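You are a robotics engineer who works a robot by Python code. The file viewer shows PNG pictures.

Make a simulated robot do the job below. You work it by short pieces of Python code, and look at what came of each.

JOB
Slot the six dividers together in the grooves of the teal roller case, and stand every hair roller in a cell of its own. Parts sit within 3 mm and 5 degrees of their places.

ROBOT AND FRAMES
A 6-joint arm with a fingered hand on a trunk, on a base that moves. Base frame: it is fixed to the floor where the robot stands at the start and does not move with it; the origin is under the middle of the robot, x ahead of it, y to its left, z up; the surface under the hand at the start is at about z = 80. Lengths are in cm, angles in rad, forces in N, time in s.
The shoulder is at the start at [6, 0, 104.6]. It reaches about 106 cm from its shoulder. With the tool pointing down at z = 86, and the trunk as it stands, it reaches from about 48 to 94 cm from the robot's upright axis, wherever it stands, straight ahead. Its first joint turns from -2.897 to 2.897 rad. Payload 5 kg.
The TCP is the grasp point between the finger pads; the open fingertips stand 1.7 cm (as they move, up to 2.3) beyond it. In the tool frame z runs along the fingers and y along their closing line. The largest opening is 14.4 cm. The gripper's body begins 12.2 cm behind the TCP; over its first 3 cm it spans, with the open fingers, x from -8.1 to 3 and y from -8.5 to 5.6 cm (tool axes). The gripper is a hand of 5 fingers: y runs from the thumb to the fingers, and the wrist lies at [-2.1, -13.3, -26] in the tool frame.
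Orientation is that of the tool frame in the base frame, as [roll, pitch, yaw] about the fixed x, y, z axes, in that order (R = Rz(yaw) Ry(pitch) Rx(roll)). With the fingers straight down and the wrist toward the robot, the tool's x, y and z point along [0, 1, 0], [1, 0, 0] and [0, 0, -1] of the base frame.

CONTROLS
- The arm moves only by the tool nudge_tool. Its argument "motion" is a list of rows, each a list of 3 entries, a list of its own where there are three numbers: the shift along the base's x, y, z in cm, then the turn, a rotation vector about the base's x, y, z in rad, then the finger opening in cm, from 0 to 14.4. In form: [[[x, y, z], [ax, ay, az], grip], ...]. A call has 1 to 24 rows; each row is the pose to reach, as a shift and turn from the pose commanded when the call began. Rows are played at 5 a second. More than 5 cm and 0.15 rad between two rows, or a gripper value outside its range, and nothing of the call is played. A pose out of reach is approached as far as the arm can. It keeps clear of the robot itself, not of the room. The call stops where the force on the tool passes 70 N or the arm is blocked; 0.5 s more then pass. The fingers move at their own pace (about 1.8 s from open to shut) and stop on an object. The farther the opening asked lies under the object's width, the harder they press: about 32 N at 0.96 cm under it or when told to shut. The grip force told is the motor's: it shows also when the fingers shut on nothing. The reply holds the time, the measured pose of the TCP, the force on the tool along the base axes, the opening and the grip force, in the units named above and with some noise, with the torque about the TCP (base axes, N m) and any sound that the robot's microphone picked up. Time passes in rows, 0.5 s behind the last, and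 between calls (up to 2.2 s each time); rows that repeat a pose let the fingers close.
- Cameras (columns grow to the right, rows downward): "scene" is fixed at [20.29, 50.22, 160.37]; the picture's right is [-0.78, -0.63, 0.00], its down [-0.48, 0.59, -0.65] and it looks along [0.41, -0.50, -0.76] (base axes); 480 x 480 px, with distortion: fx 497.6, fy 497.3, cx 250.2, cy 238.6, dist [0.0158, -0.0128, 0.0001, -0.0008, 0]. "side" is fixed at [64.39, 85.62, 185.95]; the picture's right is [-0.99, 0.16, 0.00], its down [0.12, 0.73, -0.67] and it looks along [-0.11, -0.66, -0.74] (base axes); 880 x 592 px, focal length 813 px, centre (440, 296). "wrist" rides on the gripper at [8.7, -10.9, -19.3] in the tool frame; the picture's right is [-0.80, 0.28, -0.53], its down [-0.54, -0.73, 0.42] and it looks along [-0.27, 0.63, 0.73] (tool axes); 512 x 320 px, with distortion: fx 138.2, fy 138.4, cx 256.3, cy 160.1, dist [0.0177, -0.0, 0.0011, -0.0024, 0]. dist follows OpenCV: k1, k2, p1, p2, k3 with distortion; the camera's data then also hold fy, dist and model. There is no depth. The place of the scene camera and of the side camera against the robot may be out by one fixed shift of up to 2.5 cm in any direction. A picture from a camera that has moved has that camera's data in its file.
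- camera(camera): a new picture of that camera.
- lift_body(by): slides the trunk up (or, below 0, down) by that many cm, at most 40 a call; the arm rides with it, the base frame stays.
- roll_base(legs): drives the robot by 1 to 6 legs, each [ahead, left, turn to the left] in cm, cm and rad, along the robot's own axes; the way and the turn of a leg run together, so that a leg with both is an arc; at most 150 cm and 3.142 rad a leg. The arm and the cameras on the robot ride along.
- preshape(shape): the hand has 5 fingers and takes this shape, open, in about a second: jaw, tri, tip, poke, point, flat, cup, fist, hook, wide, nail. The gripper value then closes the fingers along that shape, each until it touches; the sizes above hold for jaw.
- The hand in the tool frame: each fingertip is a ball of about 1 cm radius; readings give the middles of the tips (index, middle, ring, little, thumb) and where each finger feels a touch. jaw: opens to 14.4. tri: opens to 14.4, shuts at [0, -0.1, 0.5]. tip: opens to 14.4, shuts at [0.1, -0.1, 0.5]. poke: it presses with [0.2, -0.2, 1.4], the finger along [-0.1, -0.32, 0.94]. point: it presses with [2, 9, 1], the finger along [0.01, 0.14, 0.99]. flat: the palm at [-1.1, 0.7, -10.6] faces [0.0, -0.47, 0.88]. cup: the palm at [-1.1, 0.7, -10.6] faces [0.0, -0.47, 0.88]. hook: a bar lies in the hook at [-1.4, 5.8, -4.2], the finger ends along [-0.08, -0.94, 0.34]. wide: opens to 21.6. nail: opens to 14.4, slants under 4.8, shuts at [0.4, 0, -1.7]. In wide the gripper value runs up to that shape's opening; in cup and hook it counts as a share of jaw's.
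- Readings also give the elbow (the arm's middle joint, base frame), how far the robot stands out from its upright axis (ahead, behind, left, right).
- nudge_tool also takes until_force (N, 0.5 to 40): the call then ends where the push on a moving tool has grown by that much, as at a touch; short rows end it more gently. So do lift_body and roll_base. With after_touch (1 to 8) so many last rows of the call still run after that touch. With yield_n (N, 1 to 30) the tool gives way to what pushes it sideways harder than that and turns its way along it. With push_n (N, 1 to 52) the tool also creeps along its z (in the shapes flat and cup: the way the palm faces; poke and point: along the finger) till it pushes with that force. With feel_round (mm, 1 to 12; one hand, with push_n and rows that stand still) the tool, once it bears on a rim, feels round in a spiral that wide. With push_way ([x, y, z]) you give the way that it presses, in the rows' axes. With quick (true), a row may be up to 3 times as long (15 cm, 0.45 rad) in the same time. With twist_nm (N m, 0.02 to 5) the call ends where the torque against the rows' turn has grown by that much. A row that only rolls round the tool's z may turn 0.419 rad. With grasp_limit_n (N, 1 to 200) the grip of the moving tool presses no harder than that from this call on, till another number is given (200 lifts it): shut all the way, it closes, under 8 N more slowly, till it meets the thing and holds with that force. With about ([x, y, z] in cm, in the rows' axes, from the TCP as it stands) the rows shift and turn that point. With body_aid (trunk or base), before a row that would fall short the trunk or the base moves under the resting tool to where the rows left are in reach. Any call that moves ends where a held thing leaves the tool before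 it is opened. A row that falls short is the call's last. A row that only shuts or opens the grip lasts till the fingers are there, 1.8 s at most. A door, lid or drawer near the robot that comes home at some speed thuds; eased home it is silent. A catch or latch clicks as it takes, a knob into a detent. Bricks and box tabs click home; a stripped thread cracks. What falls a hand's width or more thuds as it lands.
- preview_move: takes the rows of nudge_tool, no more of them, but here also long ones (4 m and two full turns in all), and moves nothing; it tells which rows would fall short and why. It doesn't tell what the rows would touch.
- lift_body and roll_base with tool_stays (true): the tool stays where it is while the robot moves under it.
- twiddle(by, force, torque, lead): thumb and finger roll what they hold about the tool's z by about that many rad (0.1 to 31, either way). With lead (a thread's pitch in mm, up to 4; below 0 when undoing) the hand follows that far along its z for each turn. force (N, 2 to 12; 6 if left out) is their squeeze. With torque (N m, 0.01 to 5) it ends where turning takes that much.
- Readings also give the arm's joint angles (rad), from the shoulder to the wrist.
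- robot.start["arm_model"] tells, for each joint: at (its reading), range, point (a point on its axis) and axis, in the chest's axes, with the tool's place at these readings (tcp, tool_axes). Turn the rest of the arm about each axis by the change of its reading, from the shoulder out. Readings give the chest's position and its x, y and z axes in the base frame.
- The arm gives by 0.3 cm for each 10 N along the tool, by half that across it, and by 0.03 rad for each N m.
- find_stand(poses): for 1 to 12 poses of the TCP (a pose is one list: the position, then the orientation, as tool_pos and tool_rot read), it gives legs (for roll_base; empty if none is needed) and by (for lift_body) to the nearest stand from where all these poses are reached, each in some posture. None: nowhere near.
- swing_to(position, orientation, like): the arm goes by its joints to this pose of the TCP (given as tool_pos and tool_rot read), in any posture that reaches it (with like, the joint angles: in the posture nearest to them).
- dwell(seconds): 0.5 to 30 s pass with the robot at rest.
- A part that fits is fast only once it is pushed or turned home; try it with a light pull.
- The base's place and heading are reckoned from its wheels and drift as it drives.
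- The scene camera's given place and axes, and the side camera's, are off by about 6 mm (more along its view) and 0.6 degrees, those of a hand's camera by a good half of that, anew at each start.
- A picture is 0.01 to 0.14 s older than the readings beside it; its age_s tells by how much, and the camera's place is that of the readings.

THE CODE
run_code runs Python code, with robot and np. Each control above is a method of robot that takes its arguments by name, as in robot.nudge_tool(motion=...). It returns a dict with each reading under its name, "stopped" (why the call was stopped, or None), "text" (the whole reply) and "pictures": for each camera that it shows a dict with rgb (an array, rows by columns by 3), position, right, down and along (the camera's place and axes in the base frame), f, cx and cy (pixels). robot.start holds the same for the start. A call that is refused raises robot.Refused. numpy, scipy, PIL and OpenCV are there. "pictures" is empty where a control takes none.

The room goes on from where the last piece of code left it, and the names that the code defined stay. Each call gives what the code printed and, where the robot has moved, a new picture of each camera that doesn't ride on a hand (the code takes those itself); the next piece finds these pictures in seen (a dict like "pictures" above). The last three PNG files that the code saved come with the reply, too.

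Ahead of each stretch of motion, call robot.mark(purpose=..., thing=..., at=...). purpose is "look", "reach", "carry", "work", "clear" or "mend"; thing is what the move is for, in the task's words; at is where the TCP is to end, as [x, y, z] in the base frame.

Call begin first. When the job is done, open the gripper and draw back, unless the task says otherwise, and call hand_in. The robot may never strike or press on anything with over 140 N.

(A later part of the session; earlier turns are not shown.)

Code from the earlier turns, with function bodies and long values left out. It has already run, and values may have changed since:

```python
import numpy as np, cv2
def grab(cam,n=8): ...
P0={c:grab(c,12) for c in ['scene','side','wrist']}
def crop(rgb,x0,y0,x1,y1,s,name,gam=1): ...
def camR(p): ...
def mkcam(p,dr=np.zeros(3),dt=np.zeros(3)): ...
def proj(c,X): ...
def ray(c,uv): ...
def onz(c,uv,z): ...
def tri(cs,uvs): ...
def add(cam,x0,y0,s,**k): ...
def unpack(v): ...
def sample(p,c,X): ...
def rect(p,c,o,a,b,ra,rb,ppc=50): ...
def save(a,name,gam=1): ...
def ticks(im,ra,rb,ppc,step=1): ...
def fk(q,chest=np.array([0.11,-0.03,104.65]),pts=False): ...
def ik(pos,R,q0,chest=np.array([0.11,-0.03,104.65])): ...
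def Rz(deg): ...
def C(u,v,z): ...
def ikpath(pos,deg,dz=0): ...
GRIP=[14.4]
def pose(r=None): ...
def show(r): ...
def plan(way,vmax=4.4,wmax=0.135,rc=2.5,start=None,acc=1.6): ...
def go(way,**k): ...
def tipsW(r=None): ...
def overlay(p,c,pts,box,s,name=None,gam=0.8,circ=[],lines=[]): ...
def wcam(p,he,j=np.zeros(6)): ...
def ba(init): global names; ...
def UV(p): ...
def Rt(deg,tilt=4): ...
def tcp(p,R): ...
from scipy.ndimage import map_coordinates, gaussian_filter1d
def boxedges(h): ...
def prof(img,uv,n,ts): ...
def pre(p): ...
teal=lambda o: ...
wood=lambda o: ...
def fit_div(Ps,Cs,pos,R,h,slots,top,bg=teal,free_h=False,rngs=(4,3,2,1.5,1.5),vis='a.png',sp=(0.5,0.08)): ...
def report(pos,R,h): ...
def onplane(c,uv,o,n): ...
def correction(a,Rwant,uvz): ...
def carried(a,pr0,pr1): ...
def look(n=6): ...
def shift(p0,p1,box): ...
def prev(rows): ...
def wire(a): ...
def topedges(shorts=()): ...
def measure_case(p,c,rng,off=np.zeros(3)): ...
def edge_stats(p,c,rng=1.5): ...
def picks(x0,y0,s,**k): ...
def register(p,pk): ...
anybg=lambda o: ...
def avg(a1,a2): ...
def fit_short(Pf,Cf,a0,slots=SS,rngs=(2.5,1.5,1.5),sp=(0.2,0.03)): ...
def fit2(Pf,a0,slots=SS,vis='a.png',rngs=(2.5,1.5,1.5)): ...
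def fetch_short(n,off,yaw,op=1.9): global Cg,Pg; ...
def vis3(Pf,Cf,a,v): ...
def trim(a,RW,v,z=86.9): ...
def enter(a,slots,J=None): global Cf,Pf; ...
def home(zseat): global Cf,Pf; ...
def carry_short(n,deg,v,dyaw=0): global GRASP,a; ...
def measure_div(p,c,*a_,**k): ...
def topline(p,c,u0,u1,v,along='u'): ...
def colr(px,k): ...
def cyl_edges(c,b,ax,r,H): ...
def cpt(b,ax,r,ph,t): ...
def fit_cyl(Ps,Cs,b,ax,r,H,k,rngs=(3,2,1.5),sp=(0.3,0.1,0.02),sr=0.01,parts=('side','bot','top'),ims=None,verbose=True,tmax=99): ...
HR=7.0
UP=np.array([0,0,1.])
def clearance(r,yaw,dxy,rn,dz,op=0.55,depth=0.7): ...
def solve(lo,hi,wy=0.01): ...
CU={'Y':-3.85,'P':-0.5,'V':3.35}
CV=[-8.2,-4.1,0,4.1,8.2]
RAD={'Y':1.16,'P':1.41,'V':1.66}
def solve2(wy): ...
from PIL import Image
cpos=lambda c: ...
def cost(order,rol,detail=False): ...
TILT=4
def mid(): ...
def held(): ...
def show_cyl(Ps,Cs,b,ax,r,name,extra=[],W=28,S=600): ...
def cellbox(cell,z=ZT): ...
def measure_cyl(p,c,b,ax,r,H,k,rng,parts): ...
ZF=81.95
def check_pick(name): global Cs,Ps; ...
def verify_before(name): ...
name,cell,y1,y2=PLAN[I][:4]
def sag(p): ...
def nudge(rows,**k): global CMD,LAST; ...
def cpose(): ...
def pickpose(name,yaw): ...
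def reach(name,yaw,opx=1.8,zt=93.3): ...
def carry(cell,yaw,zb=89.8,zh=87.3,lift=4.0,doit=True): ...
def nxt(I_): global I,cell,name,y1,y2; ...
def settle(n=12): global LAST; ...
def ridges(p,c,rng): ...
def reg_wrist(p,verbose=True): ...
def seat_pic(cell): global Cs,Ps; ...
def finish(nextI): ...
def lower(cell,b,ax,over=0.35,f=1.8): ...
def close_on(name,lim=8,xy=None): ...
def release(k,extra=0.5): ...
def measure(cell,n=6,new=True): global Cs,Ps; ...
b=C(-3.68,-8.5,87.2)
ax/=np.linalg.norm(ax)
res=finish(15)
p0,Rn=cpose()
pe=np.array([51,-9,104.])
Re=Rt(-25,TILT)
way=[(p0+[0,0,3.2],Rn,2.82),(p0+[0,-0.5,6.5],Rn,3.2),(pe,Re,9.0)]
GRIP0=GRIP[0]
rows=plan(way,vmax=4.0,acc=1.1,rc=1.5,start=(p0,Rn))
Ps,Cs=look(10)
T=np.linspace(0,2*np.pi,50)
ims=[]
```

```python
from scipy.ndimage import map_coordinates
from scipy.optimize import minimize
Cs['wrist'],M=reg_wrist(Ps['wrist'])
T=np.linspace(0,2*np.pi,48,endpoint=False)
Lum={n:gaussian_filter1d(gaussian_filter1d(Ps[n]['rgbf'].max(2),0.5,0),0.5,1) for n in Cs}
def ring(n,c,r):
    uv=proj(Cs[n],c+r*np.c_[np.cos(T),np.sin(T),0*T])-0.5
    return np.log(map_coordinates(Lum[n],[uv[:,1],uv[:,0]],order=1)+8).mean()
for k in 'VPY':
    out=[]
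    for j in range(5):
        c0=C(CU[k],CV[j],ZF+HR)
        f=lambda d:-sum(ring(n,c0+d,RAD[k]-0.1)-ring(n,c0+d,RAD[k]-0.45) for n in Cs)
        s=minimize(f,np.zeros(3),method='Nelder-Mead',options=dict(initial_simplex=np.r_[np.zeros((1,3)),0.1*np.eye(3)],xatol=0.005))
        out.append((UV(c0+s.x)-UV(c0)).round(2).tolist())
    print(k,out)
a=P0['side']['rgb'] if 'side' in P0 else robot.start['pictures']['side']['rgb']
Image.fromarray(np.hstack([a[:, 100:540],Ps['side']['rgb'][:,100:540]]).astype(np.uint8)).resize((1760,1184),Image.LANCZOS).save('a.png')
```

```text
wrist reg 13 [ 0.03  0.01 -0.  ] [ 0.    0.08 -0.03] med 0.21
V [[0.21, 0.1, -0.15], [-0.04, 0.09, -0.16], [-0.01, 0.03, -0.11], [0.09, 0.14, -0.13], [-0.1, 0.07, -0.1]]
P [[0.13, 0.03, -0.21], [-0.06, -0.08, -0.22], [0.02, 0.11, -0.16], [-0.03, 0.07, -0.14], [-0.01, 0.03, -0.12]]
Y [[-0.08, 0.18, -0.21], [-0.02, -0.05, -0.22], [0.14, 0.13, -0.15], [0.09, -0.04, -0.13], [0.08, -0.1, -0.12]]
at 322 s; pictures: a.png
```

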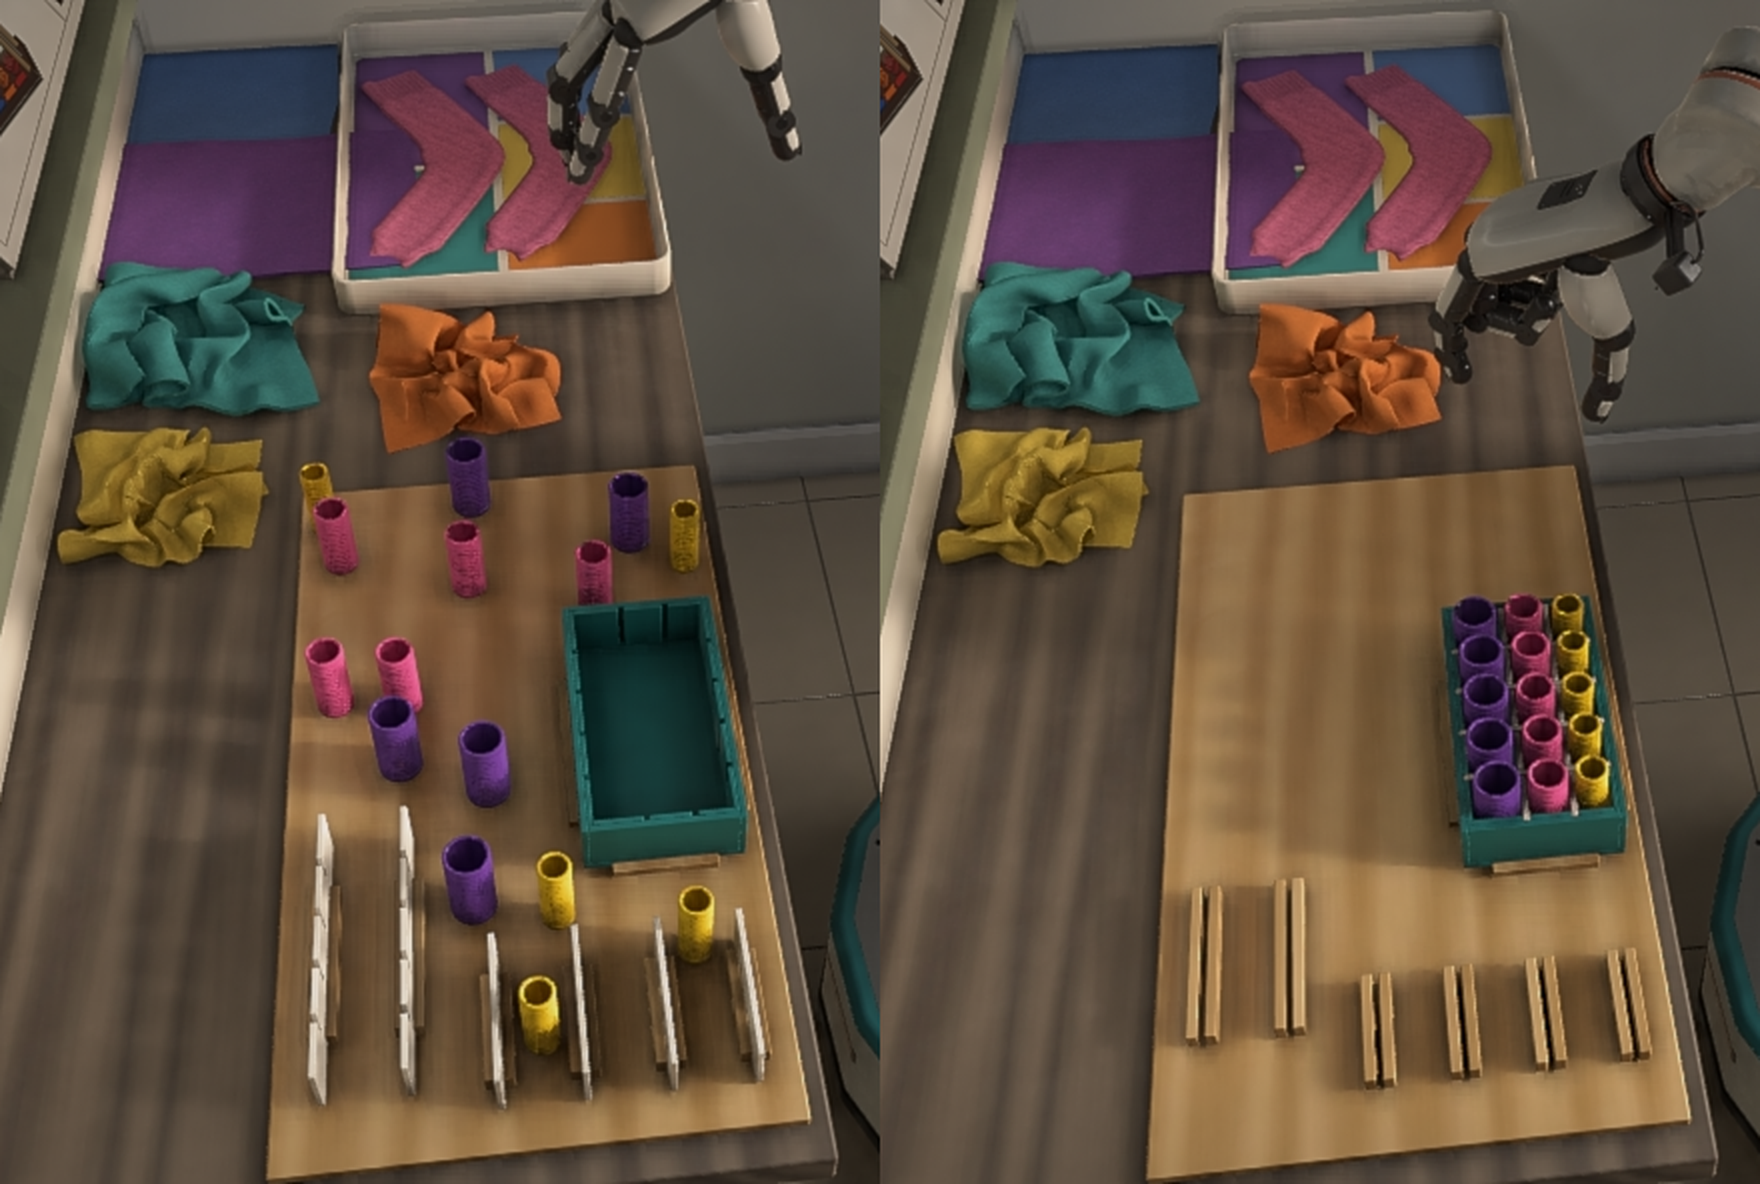

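Request:
hand_in()

```text
Handed in.
```

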